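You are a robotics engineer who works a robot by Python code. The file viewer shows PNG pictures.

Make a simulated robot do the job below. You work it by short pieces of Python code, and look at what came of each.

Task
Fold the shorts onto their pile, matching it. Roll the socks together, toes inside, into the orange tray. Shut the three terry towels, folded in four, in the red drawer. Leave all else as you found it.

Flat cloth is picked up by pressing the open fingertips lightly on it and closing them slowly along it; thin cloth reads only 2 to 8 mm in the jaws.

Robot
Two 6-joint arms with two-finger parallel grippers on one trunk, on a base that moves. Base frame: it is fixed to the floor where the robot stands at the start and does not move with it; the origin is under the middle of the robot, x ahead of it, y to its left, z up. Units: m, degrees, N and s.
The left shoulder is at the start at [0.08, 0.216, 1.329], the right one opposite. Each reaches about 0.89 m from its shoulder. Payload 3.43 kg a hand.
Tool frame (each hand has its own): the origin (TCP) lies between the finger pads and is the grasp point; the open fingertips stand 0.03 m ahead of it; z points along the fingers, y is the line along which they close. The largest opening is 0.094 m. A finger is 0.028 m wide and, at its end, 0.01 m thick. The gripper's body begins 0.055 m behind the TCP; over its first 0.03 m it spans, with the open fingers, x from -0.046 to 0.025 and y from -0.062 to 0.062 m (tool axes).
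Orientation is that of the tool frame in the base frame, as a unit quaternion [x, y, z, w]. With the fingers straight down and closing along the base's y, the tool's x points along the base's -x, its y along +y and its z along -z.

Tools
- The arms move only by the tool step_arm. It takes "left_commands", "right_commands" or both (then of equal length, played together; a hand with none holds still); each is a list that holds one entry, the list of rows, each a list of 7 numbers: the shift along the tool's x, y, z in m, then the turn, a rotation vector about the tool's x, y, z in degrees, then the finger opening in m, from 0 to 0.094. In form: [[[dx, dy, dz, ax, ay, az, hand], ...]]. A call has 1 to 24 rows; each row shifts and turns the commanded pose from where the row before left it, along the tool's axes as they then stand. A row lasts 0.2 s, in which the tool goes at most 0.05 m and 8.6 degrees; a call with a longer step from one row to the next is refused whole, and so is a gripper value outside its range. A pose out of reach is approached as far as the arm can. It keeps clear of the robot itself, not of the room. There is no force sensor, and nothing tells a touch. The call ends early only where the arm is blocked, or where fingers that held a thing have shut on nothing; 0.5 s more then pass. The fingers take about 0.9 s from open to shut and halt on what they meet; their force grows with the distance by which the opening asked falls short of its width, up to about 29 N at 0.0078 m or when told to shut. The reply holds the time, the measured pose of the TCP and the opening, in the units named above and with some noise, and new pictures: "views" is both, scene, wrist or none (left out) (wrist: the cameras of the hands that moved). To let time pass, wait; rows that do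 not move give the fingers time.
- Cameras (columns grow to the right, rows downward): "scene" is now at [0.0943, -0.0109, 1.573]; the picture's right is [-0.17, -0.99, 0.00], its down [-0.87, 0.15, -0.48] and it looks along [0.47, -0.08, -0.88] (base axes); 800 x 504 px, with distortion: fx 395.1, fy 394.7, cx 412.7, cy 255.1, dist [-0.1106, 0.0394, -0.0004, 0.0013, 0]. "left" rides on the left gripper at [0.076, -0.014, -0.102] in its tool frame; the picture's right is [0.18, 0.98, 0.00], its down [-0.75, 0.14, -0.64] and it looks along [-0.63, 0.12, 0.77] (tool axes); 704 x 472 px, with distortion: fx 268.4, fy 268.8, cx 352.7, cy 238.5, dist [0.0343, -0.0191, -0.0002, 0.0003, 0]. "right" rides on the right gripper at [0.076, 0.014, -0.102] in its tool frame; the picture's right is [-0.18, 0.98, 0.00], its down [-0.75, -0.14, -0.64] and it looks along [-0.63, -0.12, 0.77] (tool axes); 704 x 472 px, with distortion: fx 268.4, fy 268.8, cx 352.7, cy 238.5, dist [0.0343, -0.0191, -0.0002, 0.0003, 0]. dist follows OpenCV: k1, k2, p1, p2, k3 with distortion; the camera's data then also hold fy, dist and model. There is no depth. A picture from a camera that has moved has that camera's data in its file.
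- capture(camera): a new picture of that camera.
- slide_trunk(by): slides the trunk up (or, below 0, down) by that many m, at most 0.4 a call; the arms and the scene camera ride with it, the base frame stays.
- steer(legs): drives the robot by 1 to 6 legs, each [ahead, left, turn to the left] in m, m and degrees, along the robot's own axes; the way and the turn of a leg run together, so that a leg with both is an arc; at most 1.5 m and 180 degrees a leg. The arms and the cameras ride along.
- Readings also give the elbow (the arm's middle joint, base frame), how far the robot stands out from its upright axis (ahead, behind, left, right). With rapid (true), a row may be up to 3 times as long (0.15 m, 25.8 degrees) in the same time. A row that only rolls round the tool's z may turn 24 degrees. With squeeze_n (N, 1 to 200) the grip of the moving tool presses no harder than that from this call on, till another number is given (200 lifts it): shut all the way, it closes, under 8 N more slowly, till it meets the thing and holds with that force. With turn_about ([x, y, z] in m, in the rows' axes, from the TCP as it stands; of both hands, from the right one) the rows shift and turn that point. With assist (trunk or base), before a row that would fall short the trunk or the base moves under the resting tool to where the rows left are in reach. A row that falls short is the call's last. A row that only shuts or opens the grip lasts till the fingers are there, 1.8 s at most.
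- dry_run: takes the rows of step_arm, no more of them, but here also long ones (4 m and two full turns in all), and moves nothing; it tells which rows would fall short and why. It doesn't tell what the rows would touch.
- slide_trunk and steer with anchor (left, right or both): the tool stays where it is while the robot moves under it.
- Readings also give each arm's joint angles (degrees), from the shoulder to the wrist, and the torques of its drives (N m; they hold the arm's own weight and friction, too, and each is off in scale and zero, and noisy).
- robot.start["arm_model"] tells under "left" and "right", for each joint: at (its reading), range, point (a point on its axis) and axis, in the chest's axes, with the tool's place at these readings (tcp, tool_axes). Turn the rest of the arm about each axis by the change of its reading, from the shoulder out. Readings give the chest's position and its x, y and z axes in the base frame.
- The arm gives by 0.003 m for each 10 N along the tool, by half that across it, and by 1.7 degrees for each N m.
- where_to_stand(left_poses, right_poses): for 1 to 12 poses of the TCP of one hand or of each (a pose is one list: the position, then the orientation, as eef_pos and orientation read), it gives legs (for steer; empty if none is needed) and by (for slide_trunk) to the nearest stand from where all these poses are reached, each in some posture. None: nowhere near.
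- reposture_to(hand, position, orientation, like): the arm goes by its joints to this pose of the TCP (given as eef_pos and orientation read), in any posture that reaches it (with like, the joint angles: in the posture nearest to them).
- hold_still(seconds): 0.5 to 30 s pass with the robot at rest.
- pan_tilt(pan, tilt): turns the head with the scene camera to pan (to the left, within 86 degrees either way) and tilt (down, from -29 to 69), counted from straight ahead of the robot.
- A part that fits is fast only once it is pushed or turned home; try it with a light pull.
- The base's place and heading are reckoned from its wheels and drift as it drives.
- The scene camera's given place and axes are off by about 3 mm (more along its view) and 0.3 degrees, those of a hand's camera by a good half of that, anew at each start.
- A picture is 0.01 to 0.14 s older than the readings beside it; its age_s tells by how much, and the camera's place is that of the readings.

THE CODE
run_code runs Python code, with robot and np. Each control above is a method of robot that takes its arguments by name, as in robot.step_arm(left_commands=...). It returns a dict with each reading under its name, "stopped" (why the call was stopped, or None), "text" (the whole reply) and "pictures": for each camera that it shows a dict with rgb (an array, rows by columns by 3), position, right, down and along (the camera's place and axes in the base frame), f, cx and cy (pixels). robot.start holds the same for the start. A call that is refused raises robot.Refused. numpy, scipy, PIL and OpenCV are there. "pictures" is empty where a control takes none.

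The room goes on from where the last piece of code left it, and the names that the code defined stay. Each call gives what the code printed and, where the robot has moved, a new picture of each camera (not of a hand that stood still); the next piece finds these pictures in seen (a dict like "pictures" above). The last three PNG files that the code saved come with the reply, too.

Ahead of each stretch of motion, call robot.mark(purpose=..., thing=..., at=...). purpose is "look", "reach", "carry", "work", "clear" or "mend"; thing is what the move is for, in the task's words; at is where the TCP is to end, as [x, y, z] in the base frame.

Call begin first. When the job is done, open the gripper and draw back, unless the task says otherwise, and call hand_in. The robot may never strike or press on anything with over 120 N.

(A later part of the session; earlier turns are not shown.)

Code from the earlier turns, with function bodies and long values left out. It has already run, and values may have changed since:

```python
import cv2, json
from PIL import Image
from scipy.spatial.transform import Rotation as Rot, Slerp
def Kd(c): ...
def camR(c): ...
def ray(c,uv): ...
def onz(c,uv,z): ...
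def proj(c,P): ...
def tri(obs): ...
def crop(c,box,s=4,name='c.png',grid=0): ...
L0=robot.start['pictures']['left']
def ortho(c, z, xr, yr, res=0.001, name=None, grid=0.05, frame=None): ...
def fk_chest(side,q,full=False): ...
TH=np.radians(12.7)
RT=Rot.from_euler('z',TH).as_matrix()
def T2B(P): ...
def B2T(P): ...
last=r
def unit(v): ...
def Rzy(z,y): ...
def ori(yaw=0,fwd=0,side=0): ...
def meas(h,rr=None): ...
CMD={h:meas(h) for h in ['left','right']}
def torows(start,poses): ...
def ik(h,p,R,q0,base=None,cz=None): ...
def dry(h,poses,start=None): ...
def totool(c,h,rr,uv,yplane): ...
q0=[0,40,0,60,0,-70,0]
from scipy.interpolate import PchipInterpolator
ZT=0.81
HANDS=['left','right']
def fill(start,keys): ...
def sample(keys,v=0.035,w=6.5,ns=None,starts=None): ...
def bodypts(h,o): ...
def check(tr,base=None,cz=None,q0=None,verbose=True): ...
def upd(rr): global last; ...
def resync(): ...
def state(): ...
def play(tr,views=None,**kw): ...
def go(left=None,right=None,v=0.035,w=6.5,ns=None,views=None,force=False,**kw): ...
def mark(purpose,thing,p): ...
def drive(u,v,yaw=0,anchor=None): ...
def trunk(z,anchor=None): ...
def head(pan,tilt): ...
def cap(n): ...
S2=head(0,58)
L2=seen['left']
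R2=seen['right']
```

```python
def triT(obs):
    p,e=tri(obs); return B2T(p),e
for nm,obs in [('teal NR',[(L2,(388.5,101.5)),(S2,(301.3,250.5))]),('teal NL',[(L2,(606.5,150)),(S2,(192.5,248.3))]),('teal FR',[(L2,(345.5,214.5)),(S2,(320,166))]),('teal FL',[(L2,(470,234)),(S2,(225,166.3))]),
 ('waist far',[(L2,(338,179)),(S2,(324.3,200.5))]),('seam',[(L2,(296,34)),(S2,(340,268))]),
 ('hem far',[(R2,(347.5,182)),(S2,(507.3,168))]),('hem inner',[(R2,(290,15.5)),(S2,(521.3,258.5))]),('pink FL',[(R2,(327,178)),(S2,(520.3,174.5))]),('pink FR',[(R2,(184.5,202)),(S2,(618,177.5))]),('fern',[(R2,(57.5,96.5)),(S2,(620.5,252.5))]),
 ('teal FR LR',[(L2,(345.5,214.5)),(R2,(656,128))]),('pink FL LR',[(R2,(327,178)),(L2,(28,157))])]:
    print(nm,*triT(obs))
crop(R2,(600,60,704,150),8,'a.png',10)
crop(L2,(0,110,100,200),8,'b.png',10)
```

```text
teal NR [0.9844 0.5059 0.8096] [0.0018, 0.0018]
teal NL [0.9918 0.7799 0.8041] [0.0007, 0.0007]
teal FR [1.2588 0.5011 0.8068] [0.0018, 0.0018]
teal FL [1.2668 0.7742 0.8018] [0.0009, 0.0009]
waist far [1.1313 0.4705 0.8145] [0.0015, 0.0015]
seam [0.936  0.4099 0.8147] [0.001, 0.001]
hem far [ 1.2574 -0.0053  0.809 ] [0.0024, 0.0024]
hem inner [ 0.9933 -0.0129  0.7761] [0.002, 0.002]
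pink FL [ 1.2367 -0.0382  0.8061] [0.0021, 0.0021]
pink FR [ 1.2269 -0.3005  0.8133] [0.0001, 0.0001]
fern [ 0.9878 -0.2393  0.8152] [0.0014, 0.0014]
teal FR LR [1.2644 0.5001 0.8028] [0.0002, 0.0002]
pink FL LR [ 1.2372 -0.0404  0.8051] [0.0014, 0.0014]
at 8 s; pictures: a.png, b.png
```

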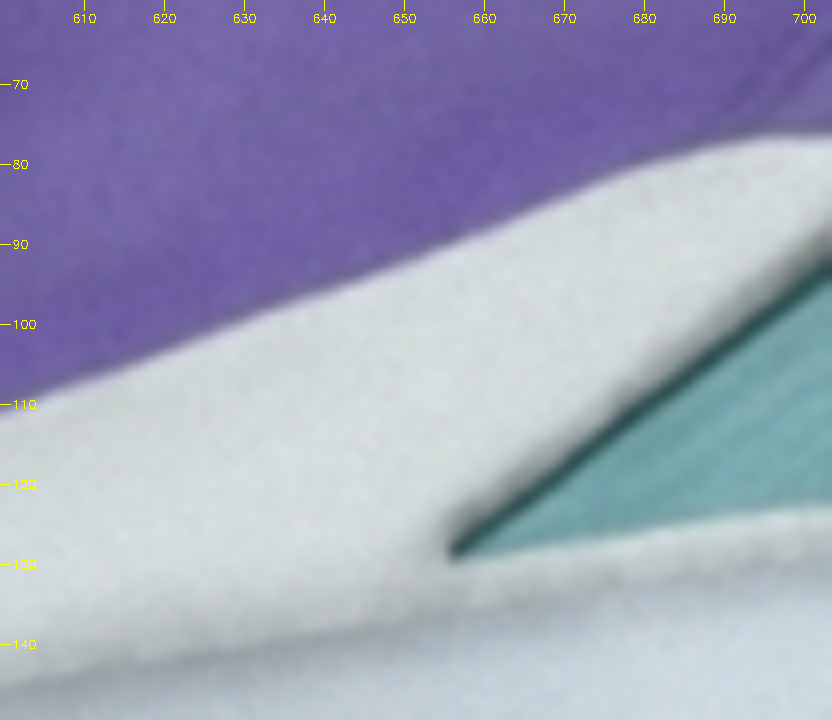

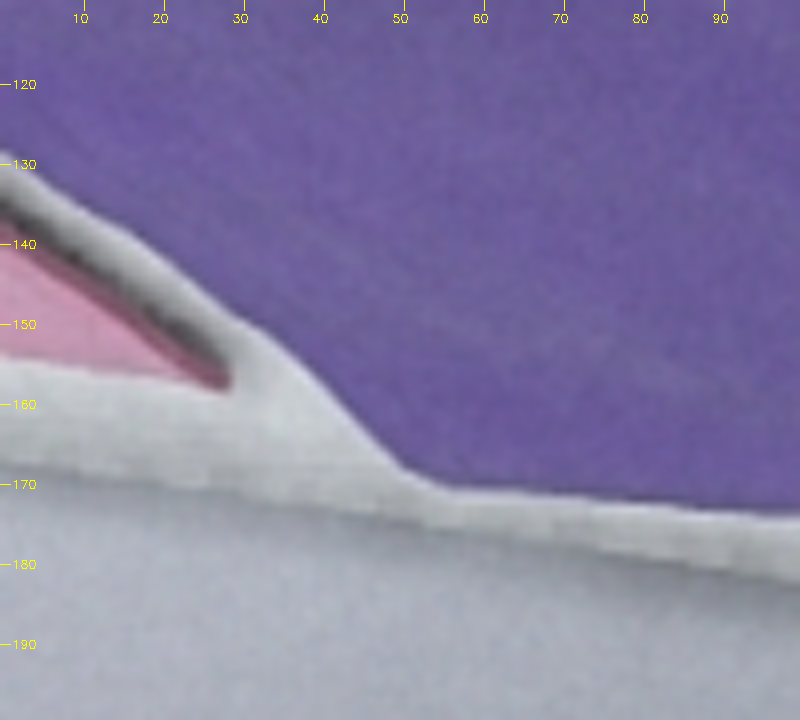

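```python
ZT=0.80
def tip(c,R,o=None):
    """pose whose lowest fingertip edge has its middle at c"""
    sx=-np.clip(R[2,0]*12,-1,1)
    return (np.array(c,float)-R@np.array([sx*0.014,0,0.03]),R,o)
def tippos(h):
    p,R,_=meas(h); sx=-np.clip(R[2,0]*12,-1,1); return p+R@np.array([sx*0.014,0,0.03])
RL=ori(0,18); RR=ori(0,38)
mark('reach','shorts',tip((1.11,0.44,0.803),RL)[0])
trunk(1.26)
rr=go(left=[tip((1.07,0.445,0.875),RL,0.05),tip((1.11,0.44,0.825),RL,0.045)],right=[tip((1.17,0.03,0.875),RR,0.05),tip((1.228,0.031,0.825),RR,0.045)],views='both')
state()
L3=rr['pictures']['left'];R3=rr['pictures']['right'];S3=rr['pictures']['scene']
```

```text
left n 9 margin 6 (0, array([  -0.,   12.,    0.,  123.,   -0., -109.,   -0.])) jump 8 D 0.611 tipz 0.825 bodyz 0.902 elbz 0.91 umax 1.141 qend [ -2.  39.   0.  66.  -1. -88.   2.]
right n 9 margin 19 (0, array([  1.,  13.,   0., 119.,   0., -96.,  -0.])) jump 16 D 0.658 tipz 0.825 bodyz 0.878 elbz 0.92 umax 1.250 qend [  0.  48.   0.  44.  -0. -54.   1.]
left [1.1135 0.4398 0.8569] err [-0.5 -0.2 -1. ] ang 0.1 open 0.044 q [-2.5, 39.1, 0.0, 66.5, -0.7, -87.5, 1.8] tq [-1.65, 18.53, -0.02, 5.67, -0.28, 0.26, -0.12]
right [1.2204 0.0302 0.857 ] err [-0.2 -0.8 -0.3] ang 0.2 open 0.044 q [0.3, 47.7, 0.0, 44.6, -0.3, -54.1, 0.6] tq [-0.7, 22.13, -0.02, 8.51, 0.22, 0.78, -0.15]
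t 12.2 chest [0.3998 0.2407 1.26  ] yaw 0.80
at 12 s; pictures: scene, right, left
```

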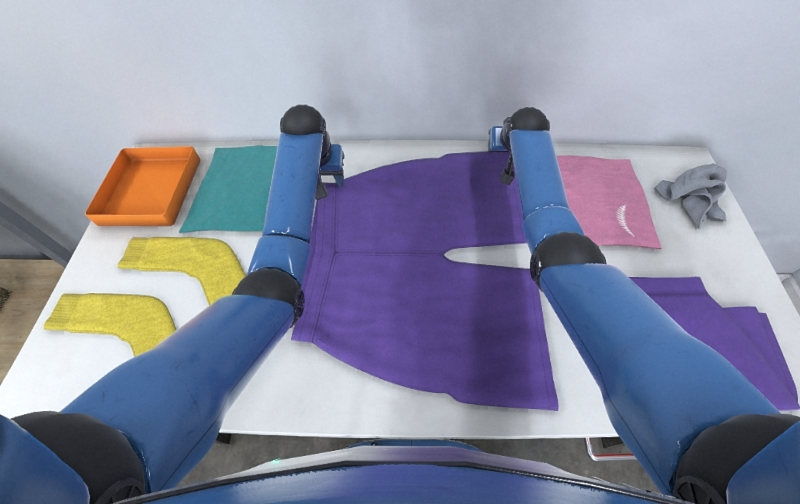

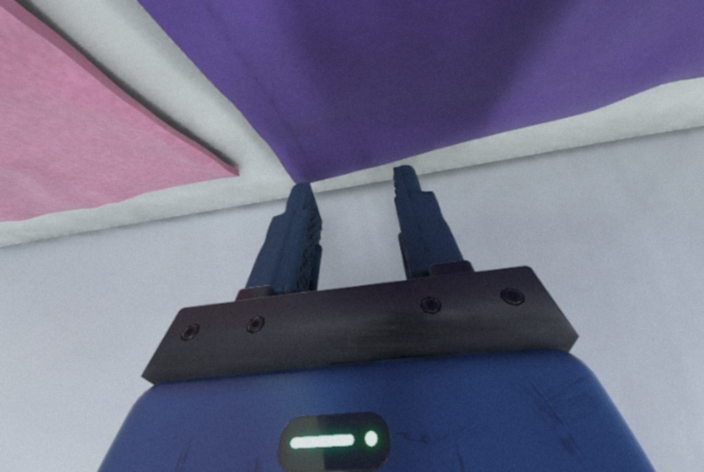

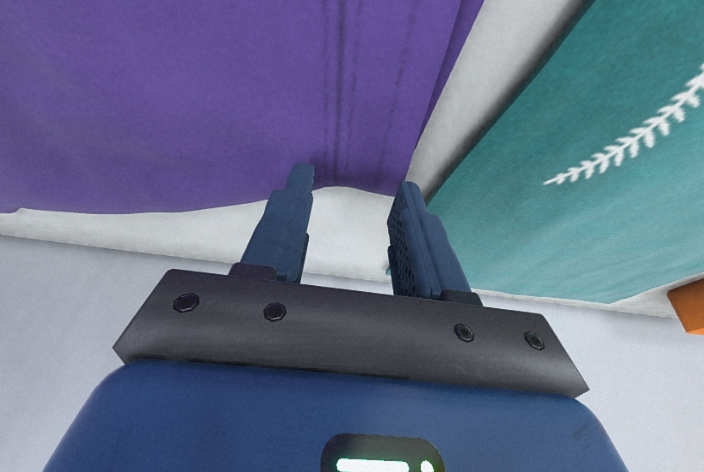

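```python
crop(L3,(380,40,704,240),4,'a.png',20)
crop(R3,(120,80,440,220),4,'b.png',20)
print('fern tip',*triT([(L2,(395.5,176.3)),(L3,(544,183))]))
print('pink FL',*triT([(R2,(327,178)),(R3,(238.5,176))]))
print('waist', B2T(onz(L3,[(400,197),(340,186),(300,194)],0.812)))
print('hem', B2T(onz(R3,[(295,184),(350,172),(400,160)],0.812)))
print('back edge', [B2T(onz(R3,[(100,222),(500,159),(700,128)],z))[:,0] for z in (0.795,0.8,0.805)],[B2T(onz(R2,[(130,223),(230,208),(380,185)],z))[:,0] for z in (0.795,0.8,0.805)])
```

```text
fern tip [1.1086 0.5541 0.8072] [0.0005, 0.0005]
pink FL [ 1.2424 -0.0412  0.8054] [0.0015, 0.0015]
waist [[1.1363 0.4731 0.812 ]
 [1.1353 0.4334 0.812 ]
 [1.1492 0.4085 0.812 ]]
hem [[ 1.2565 -0.0096  0.812 ]
 [ 1.2532  0.028   0.812 ]
 [ 1.2493  0.0594  0.812 ]]
back edge [array([1.3006, 1.312 , 1.3169]), array([1.2898, 1.3006, 1.3052]), array([1.279 , 1.2892, 1.2936])] [array([1.3117, 1.3161, 1.3215]), array([1.3016, 1.3059, 1.3113]), array([1.2915, 1.2957, 1.301 ])]
at 12 s; pictures: a.png, b.png
```

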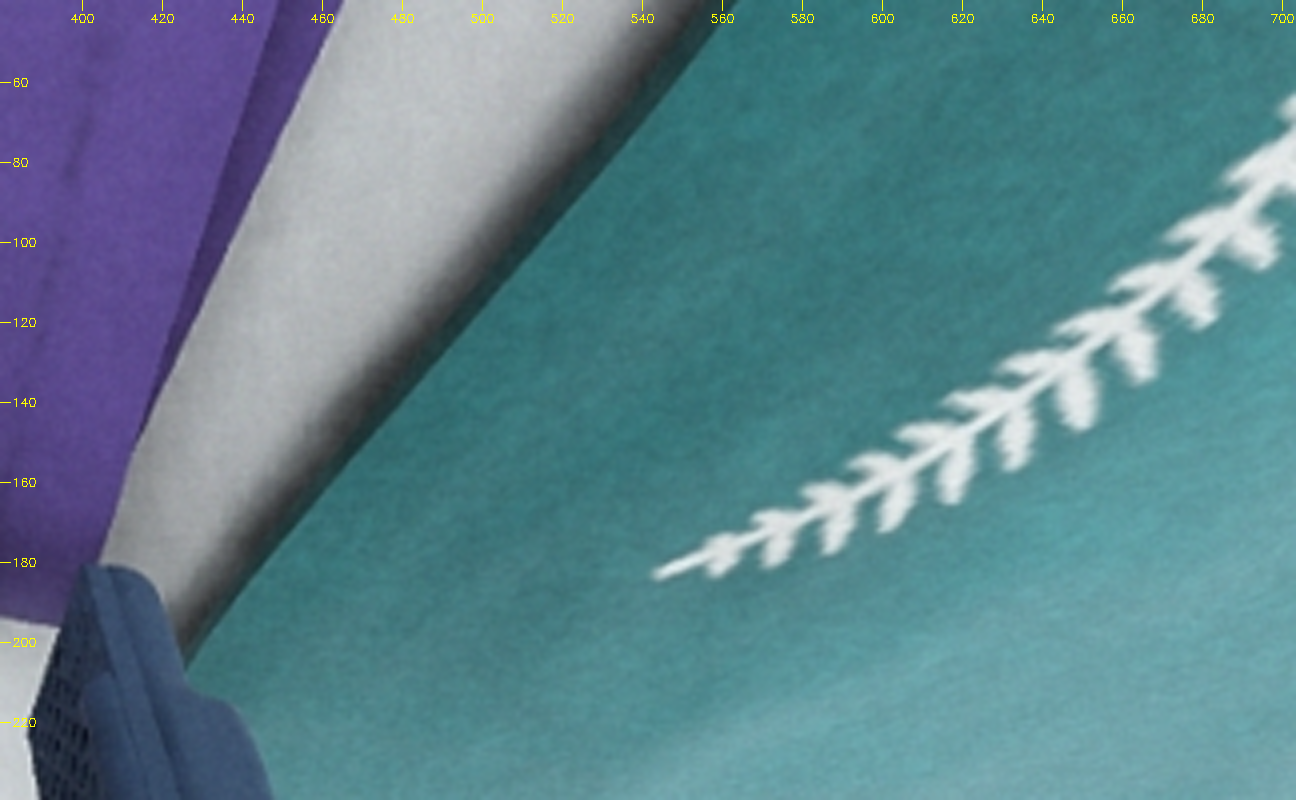

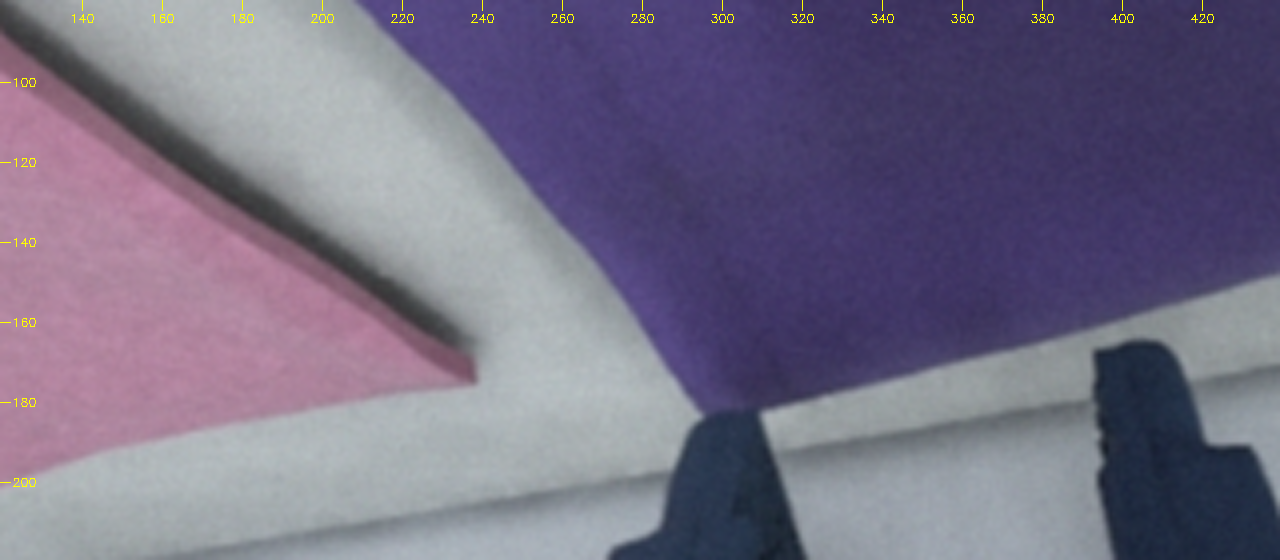

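```python
rr=go(left=[tip((1.112,0.441,0.802),RL,0.045)],right=[tip((1.232,0.027,0.802),RR,0.045)],v=0.008,views='wrist')
state(); print(tippos('left'),tippos('right'))
```

```text
left n 3 margin 29 (0, array([ -2.,  39.,   0.,  65.,  -1., -86.,   2.])) jump 1 D 0.620 tipz 0.802 bodyz 0.879 elbz 1.00 umax 1.143 qend [ -2.  39.   0.  62.  -1. -84.   2.]
right n 3 margin 33 (2, array([  1.,  50.,   0.,  35.,  -0., -48.,   0.])) jump 3 D 0.670 tipz 0.802 bodyz 0.855 elbz 1.05 umax 1.254 qend [  1.  50.   0.  35.  -0. -48.   0.]
left [1.1154 0.4408 0.8349] err [-0.7 -0.2  0. ] ang 0.2 open 0.0437 q [-2.4, 38.9, 0.0, 62.8, -0.7, -83.5, 1.8] tq [-0.99, 17.1, 0.01, 4.71, -0.38, 0.29, -0.07]
right [1.2239 0.027  0.8348] err [-0.7 -0.   0.5] ang 0.3 open 0.044 q [0.7, 49.8, 0.0, 36.3, 0.0, -47.9, 0.2] tq [0.35, 19.89, -0.18, 7.56, 0.15, 0.39, -0.05]
t 13.4 chest [0.3993 0.2408 1.2601] yaw 0.80
[1.1115 0.4408 0.802 ] [1.2314 0.0271 0.8026]
at 13 s; pictures: scene, right, left
```

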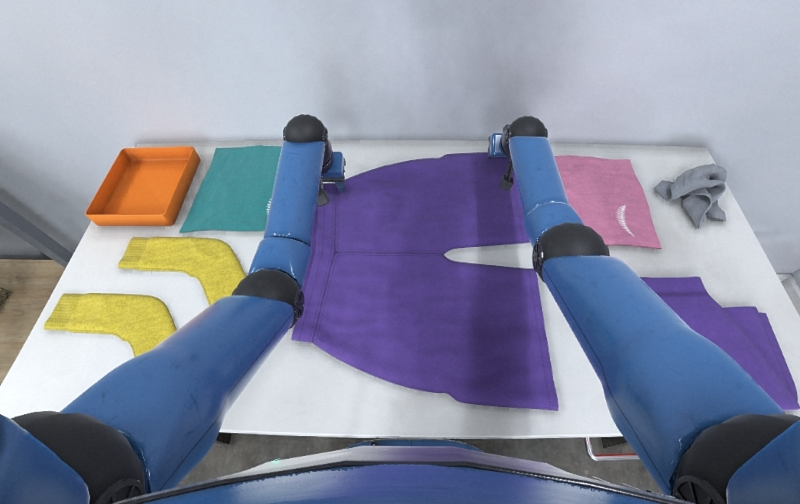

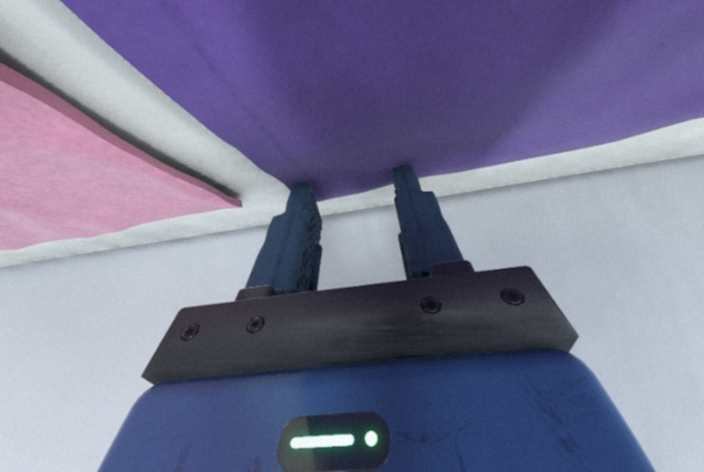

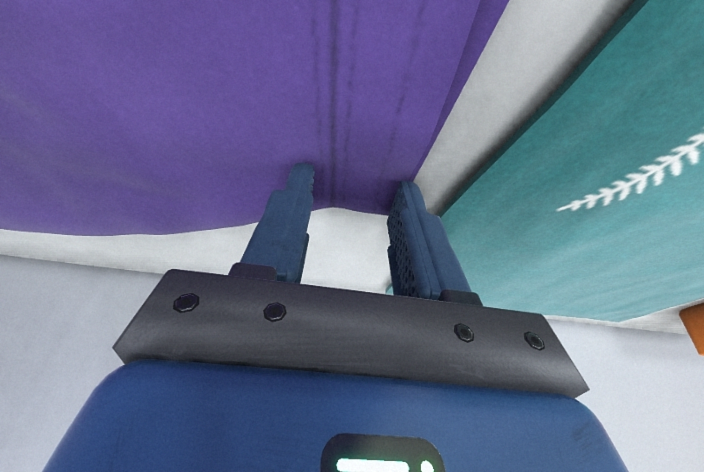

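```python
def pinch(hs,dz=0.0,n=6,views='wrist',o_end=0.0,**kw):
    tr={}
    for h in hs:
        p,R,o=CMD[h]; p=p+np.array([0,0,-dz])
        os_=list(np.linspace(o,0.012,n))+[o_end]*3
        tr[h]=[(p,R,x) for x in os_]
    return play(tr,views,**kw)
mark('work','shorts',CMD['left'][0])
rr=pinch(HANDS,0.002); state(); print(tippos('left'),tippos('right'))
```

```text
left [1.1153 0.4395 0.835 ] err [-0.7 -1.5  2.1] ang 0.5 open 0.0037 q [-2.3, 39.0, 0.0, 62.6, -0.1, -83.3, 1.7] tq [1.1, 16.29, -0.01, 4.66, -1.22, 0.04, -0.08]
right [1.2236 0.0281 0.8347] err [-1.   1.1  2.4] ang 0.3 open 0.004 q [0.6, 50.2, 0.0, 35.4, 0.3, -47.6, -0.2] tq [1.91, 19.1, -0.27, 6.88, -0.27, 0.33, -0.17]
t 21.7 chest [0.3982 0.2405 1.26  ] yaw 0.80
[1.1114 0.4392 0.8021] [1.2311 0.0282 0.8025]
at 22 s; pictures: scene, right, left
```

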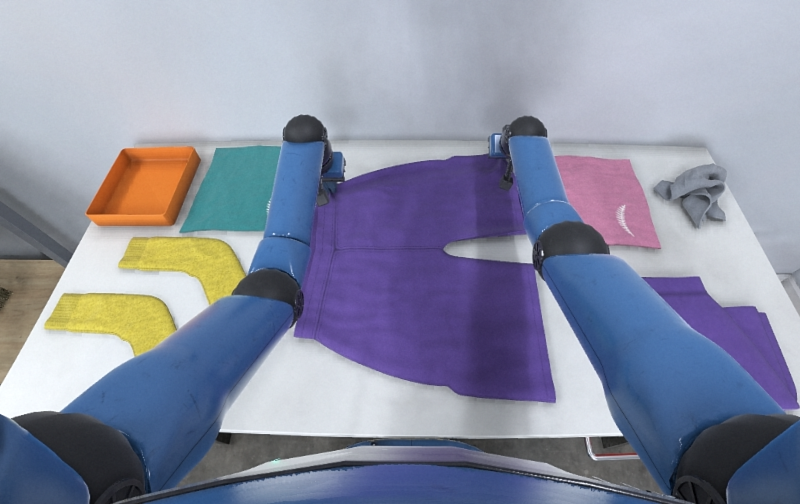

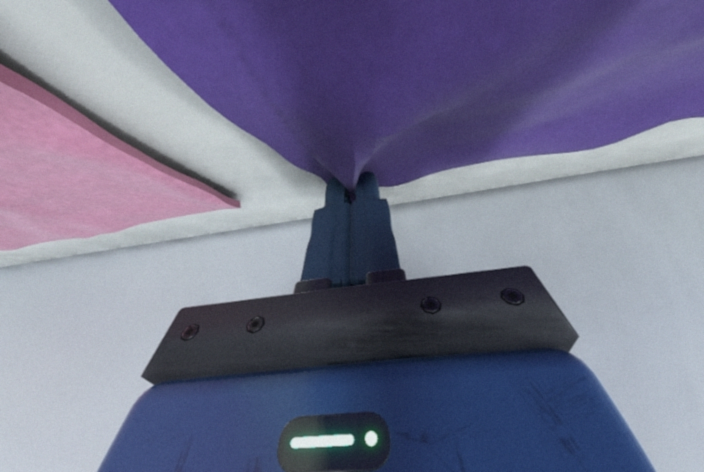

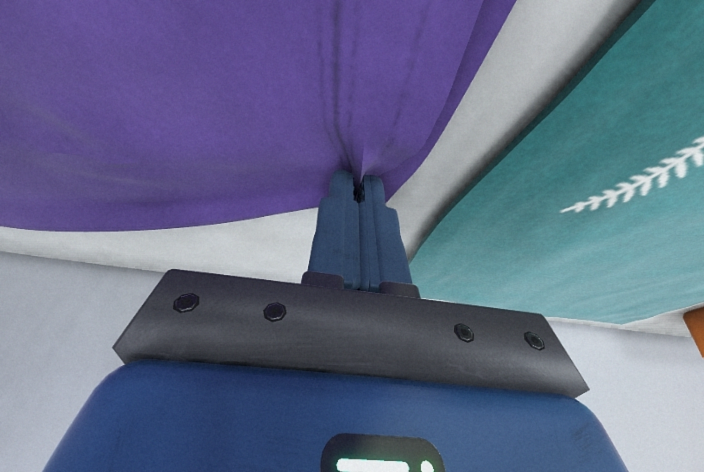

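```python
ortho(seen['scene'],0.808,(0.5,1.32),(-0.2,0.65),0.0007,'a.png',frame=T2B);
```

```text
at 22 s; pictures: a.png
```

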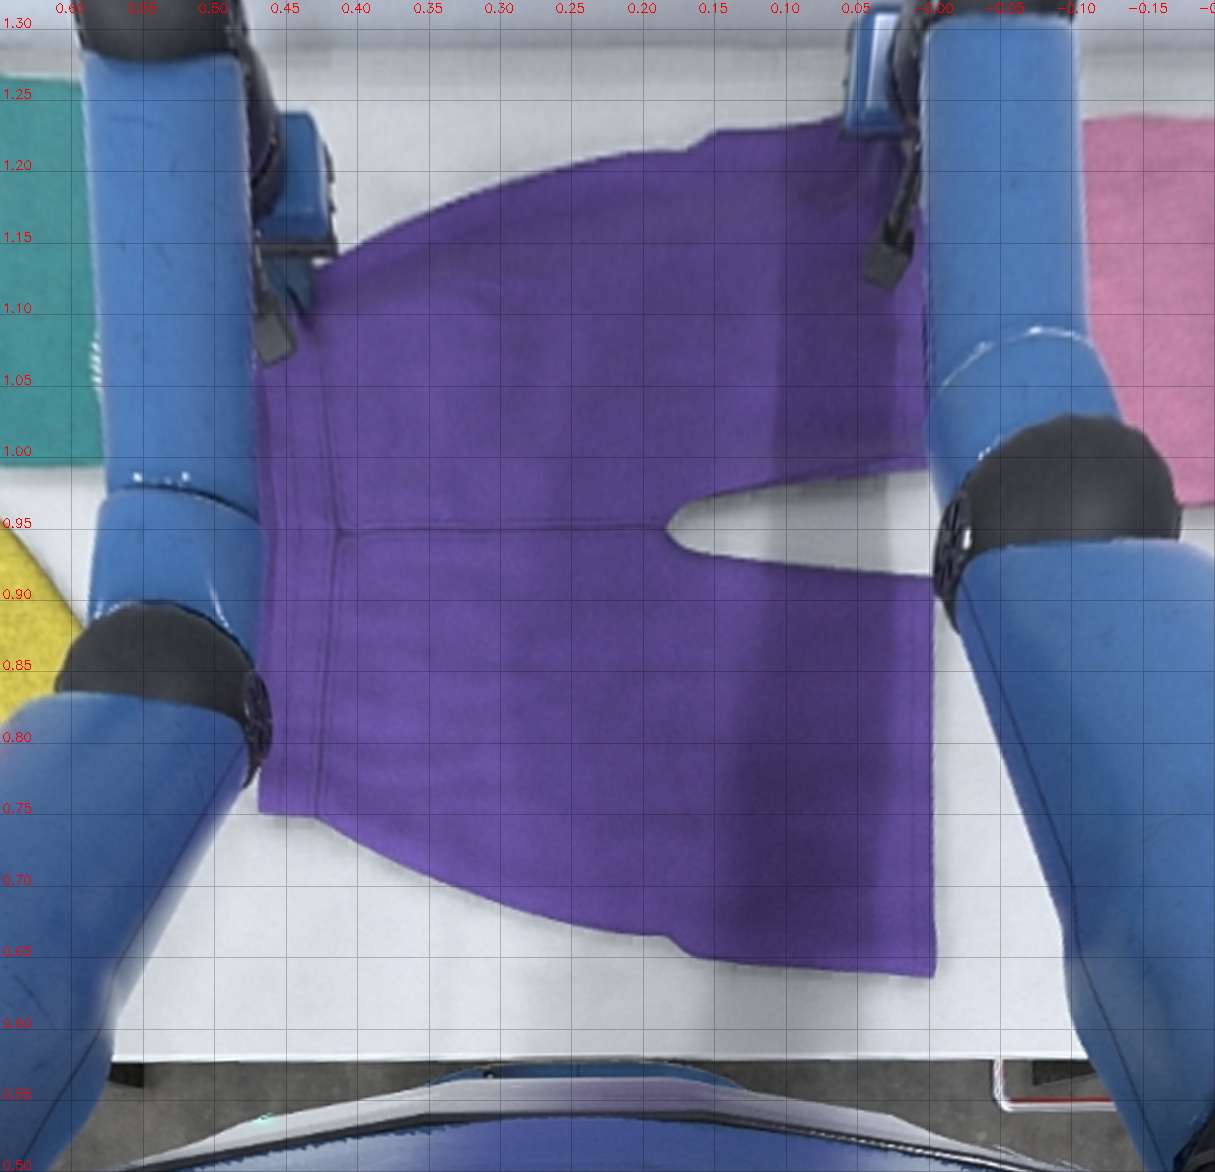

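```python
kl=[tip((1.095,0.438,0.85),ori(0,22)),tip((1.03,0.434,0.912),ori(0,30)),tip((0.945,0.432,0.935),ori(0,35))]
kr=[tip((1.205,0.031,0.88),ori(0,40)),tip((1.095,0.038,0.99),ori(0,45)),tip((0.95,0.04,1.035),ori(0,48))]
mark('work','shorts',kl[-1][0])
rr=go(left=kl,right=kr,v=0.028)
trunk(1.44,anchor='both'); state()
```

```text
left n 15 margin 10 (14, array([  -5.,   13.,    0.,  128.,   -2., -105.,    3.])) jump 5 D 0.609 tipz 0.817 bodyz 0.894 elbz 0.91 umax 1.137 qend [  -5.   13.    0.  128.   -2. -105.    3.]
right n 15 margin 6 (14, array([  -2.,   17.,    0.,  139.,   -2., -109.,    1.])) jump 10 D 0.656 tipz 0.827 bodyz 0.878 elbz 0.93 umax 1.248 qend [  -2.   17.    0.  139.   -2. -109.    1.]
left [0.9387 0.4318 0.9666] err [0. 0. 0.] ang 0.0 open 0.0032 q [-4.9, -1.0, 0.0, 108.2, -2.3, -72.2, 3.9] tq [-1.34, 7.72, -0.28, 6.28, -0.38, 0.58, -0.06]
right [0.9372 0.0399 1.0642] err [0. 0. 0.] ang 0.0 open 0.004 q [-1.9, -4.3, 0.0, 124.3, -2.0, -72.3, 2.3] tq [-0.85, 7.05, 0.36, 8.62, 0.12, 0.96, -0.1]
t 29.3 chest [0.3996 0.2406 1.439 ] yaw 0.80
at 30 s; pictures: scene, right, left
```

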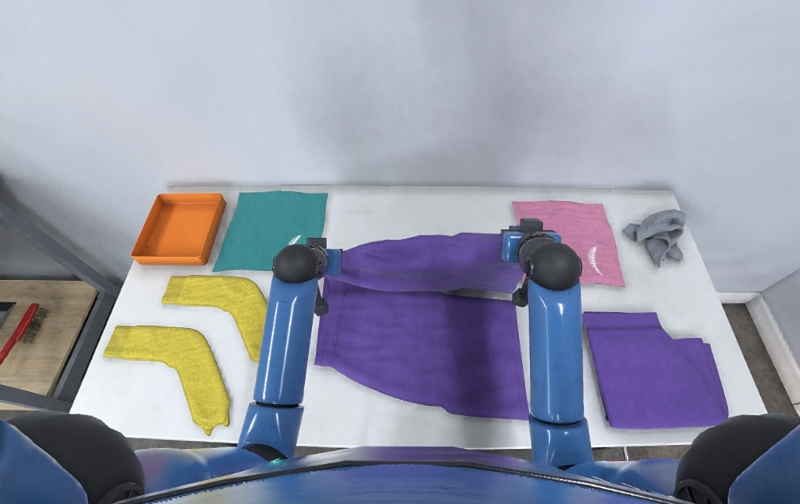

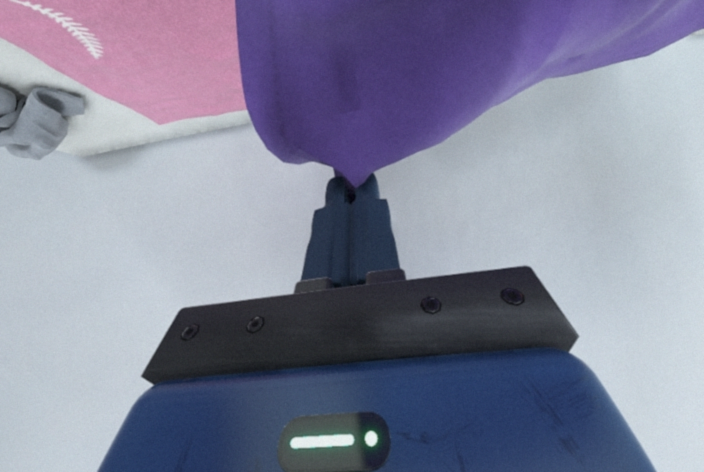

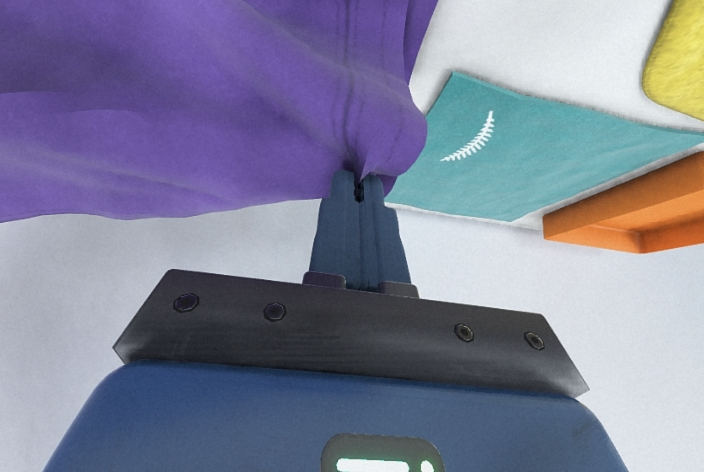

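```python
kl=[tip((0.875,0.433,0.925),ori(0,42)),tip((0.805,0.436,0.875),ori(0,45)),tip((0.778,0.437,0.84),ori(0,45))]
kr=[tip((0.825,0.037,1.015),ori(0,48)),tip((0.71,0.033,0.915),ori(0,42)),tip((0.668,0.031,0.845),ori(0,36))]
mark('work','shorts',kl[-1][0])
rr=go(left=kl,right=kr,v=0.03); state()
S4=head(0,69)
ortho(S4,0.812,(0.5,1.2),(-0.2,0.65),0.0007,'a.png',frame=T2B);
```

```text
left n 12 margin 28 (5, array([ -7., -21.,   0., 119.,  -5., -55.,   7.])) jump 4 D 0.448 tipz 0.840 bodyz 0.875 elbz 9.00 umax 0.950 qend [ -9. -32.   0. 111. -10. -35.  14.]
right n 12 margin 7 (4, array([ -3., -30.,   0., 140.,  -3., -62.,   4.])) jump 5 D 0.400 tipz 0.845 bodyz 0.903 elbz 9.00 umax 0.937 qend [ -4. -46.   0. 121.  -4. -39.   7.]
left [0.7655 0.4359 0.8721] err [-1.2 -1.1  1. ] ang 0.4 open 0.0035 q [-9.0, -31.8, 0.0, 111.4, -10.0, -35.3, 14.4] tq [-0.26, -0.66, -0.01, 6.03, -0.97, 0.92, -0.01]
right [0.6614 0.0324 0.8768] err [-0.3  1.4 -0.7] ang 0.4 open 0.004 q [-4.9, -46.6, 0.0, 120.9, -5.1, -38.1, 8.5] tq [0.06, -7.61, 0.29, 7.89, -0.22, 0.23, -0.24]
t 32.5 chest [0.3993 0.2408 1.439 ] yaw 0.80
at 34 s; pictures: scene, right, left, a.png
```

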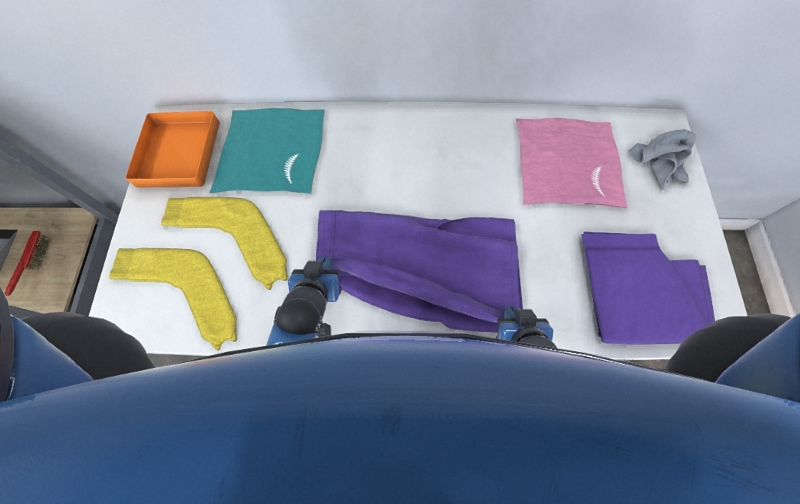

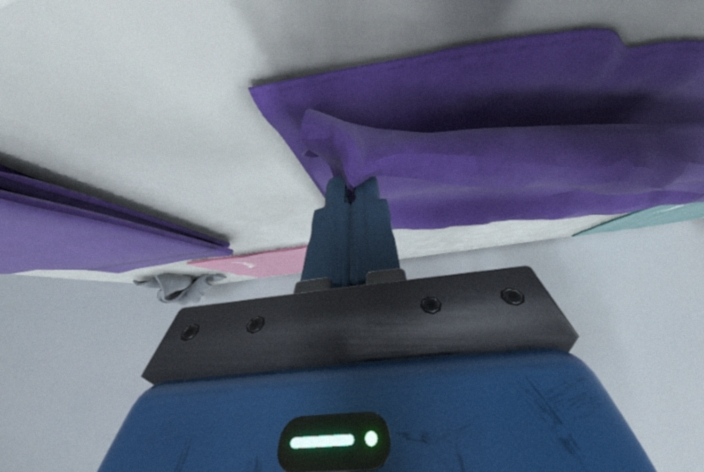

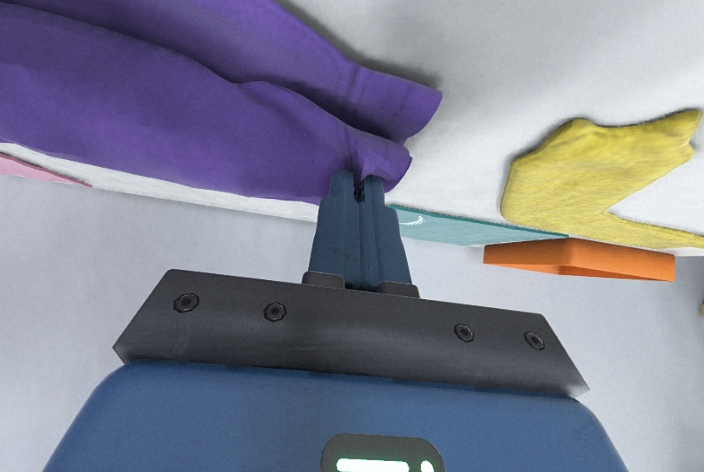

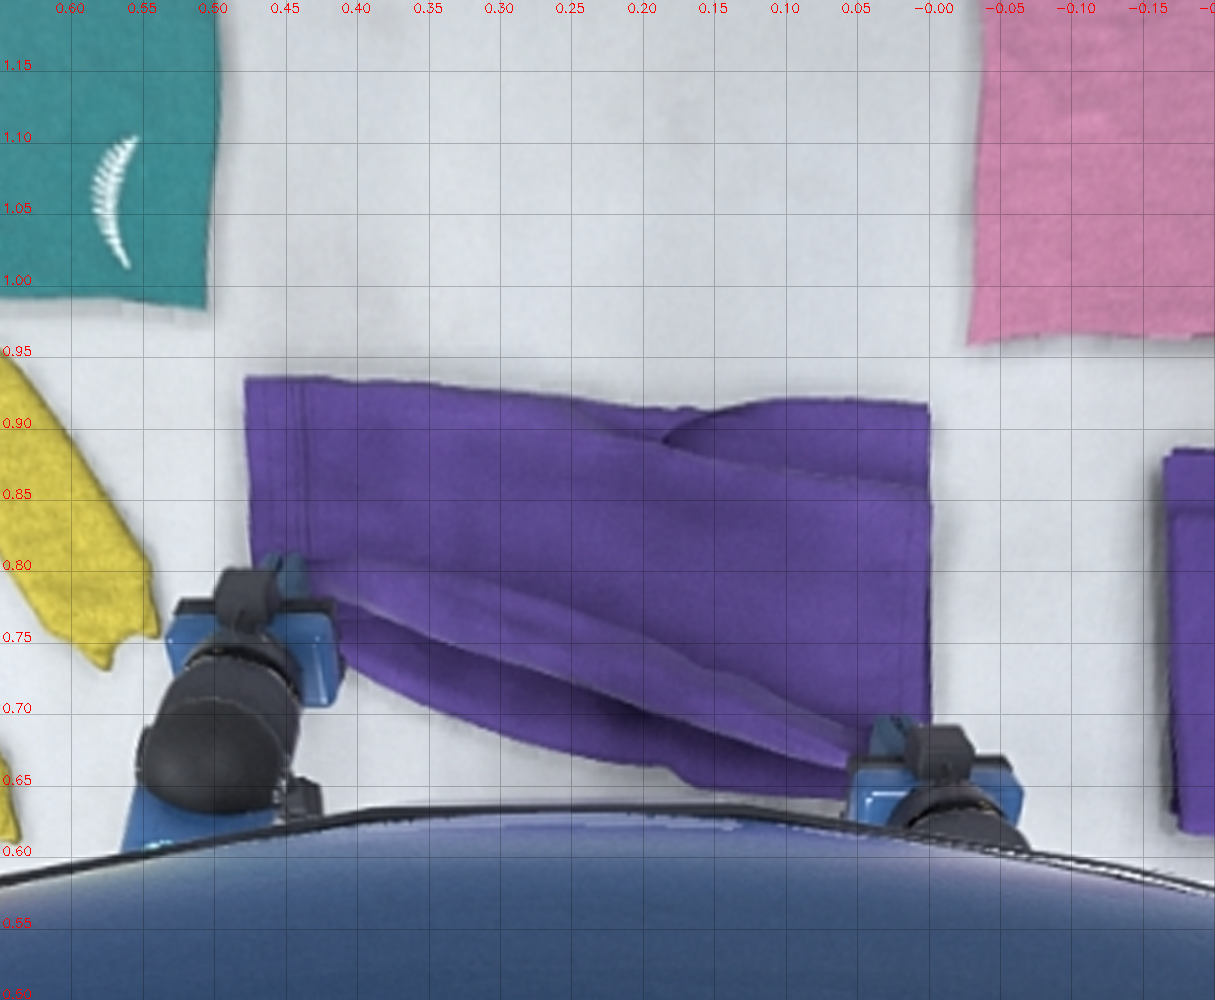

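```python
mark('clear','shorts',CMD['left'][0])
rr=go(left=[tip((0.772,0.437,0.828),ori(0,45),0.0),tip((0.768,0.437,0.828),ori(0,45),0.04)],right=[tip((0.660,0.031,0.828),ori(0,36),0.0),tip((0.656,0.031,0.828),ori(0,36),0.04)],ns=[2,3],views='both'); state()
ortho(rr['pictures']['scene'],0.812,(0.5,1.2),(-0.2,0.65),0.0007,'a.png',frame=T2B);
```

```text
left n 5 margin 33 (4, array([ -9., -33.,   0., 109., -11., -32.,  16.])) jump 2 D 0.457 tipz 0.828 bodyz 0.863 elbz 9.00 umax 0.794 qend [ -9. -33.   0. 109. -11. -32.  16.]
right n 5 margin 19 (4, array([ -5., -47.,   0., 118.,  -6., -35.,  10.])) jump 2 D 0.416 tipz 0.828 bodyz 0.886 elbz 9.00 umax 0.686 qend [ -5. -47.   0. 118.  -6. -35.  10.]
left [0.7564 0.4363 0.8607] err [-0.3 -0.7  1.6] ang 0.4 open 0.0405 q [-9.8, -32.6, 0.0, 109.6, -12.1, -33.1, 16.9] tq [-1.18, -1.84, -0.39, 5.65, -0.42, 0.73, -0.1]
right [0.6501 0.0314 0.86  ] err [ 0.4  0.4 -0.5] ang 0.4 open 0.04 q [-5.2, -47.1, 0.0, 117.8, -5.8, -34.7, 9.7] tq [-0.07, -7.2, 0.42, 7.69, 0.2, 0.74, -0.08]
t 40.0 chest [0.3993 0.2407 1.4389] yaw 0.80
at 40 s; pictures: scene, right, left, a.png
```

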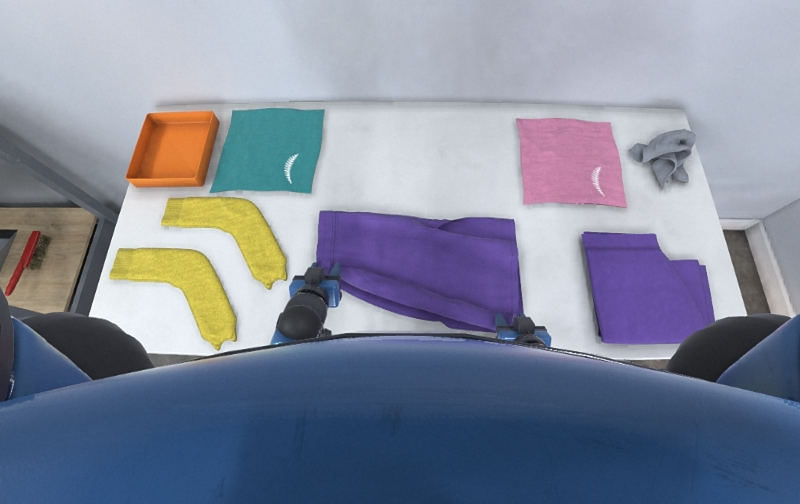

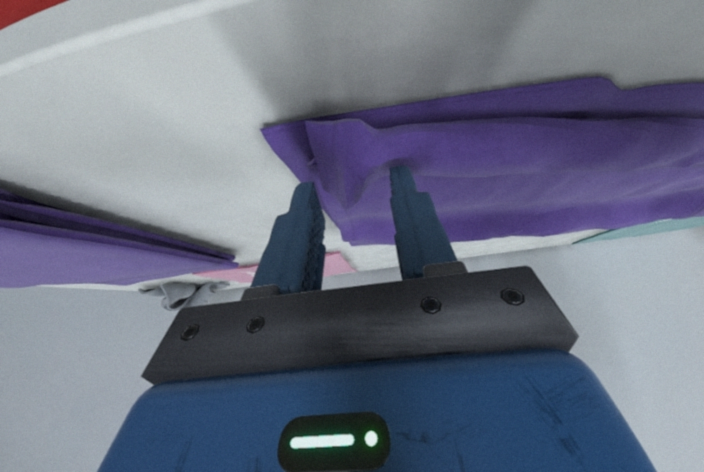

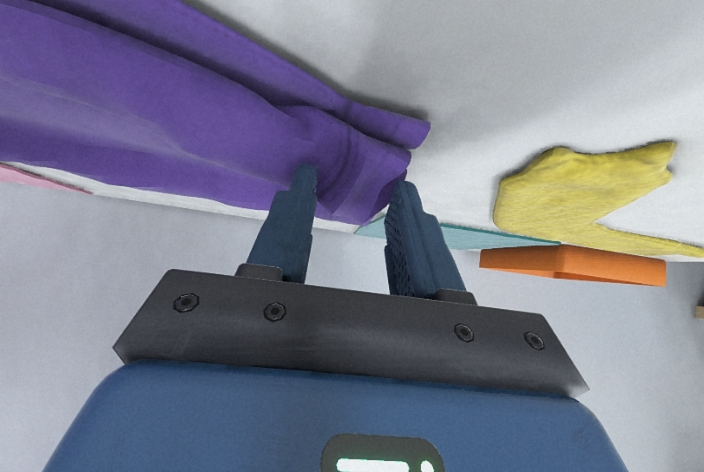

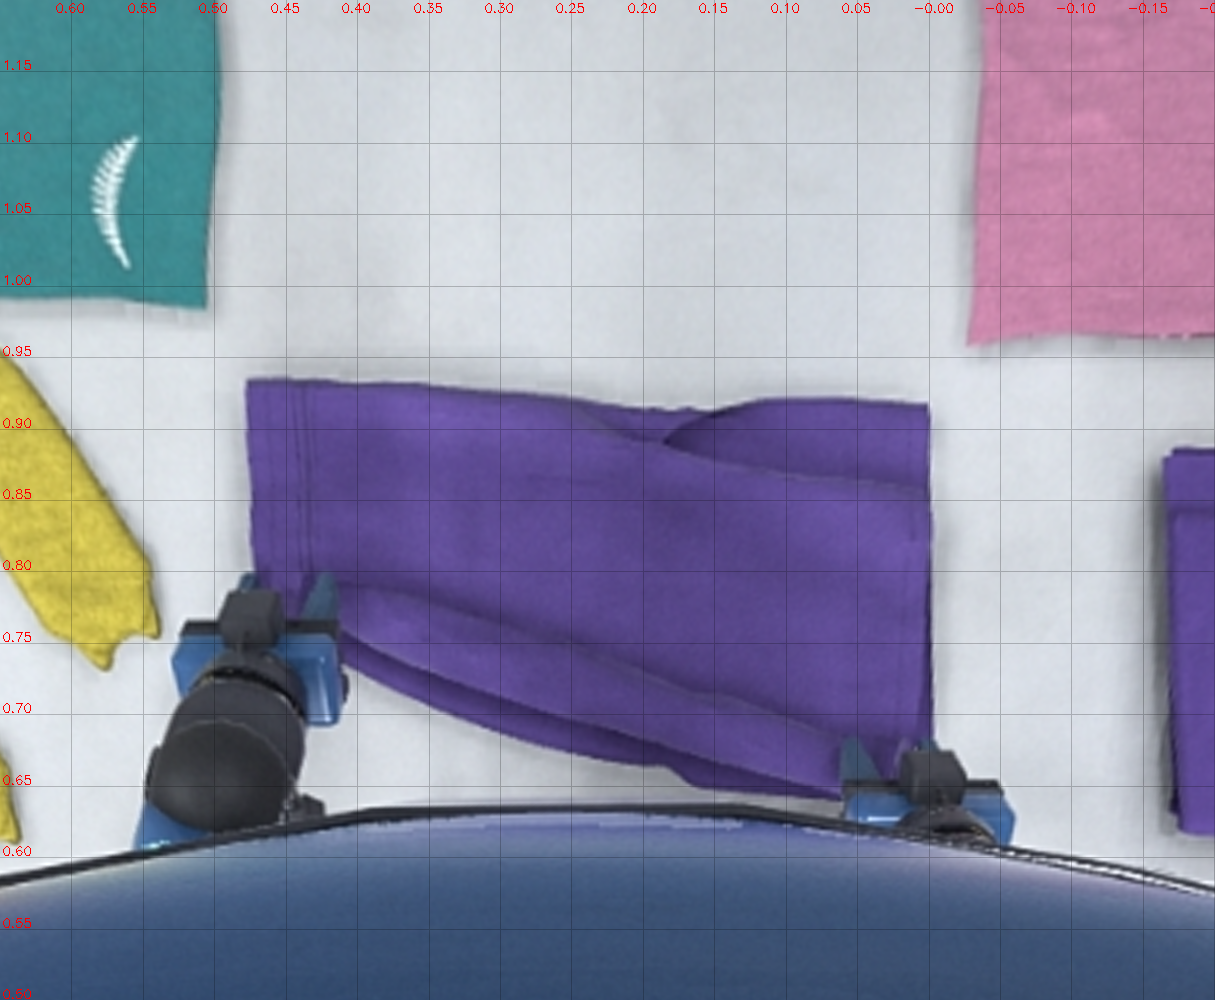

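```python
S5=cap('scene');L5=cap('left');R5=cap('right')
def boost(im,g=2.2):
    im=im.astype(float); m=cv2.GaussianBlur(im,(0,0),25); return np.clip(m*1.15+(im-m)*g,0,255).astype(np.uint8)
Image.fromarray(boost(crop(S5,(290,190,560,345),6,'a.png'))).save('a.png')
Image.fromarray(boost(crop(R5,(230,50,704,270),3,'b.png'))).save('b.png')
Image.fromarray(boost(crop(L5,(0,0,460,250),3,'c.png'))).save('c.png')
state()
```

```text
left [0.7564 0.4363 0.8607] err [-0.3 -0.7  1.6] ang 0.4 open 0.0405 q [-9.8, -32.6, 0.0, 109.6, -12.1, -33.1, 16.9] tq [-1.18, -1.84, -0.39, 5.65, -0.42, 0.73, -0.1]
right [0.6501 0.0314 0.86  ] err [ 0.4  0.4 -0.5] ang 0.4 open 0.04 q [-5.2, -47.1, 0.0, 117.8, -5.8, -34.7, 9.7] tq [-0.07, -7.2, 0.42, 7.69, 0.2, 0.74, -0.08]
t 40.0 chest [0.3993 0.2407 1.4389] yaw 0.80
at 40 s; pictures: a.png, b.png, c.png
```

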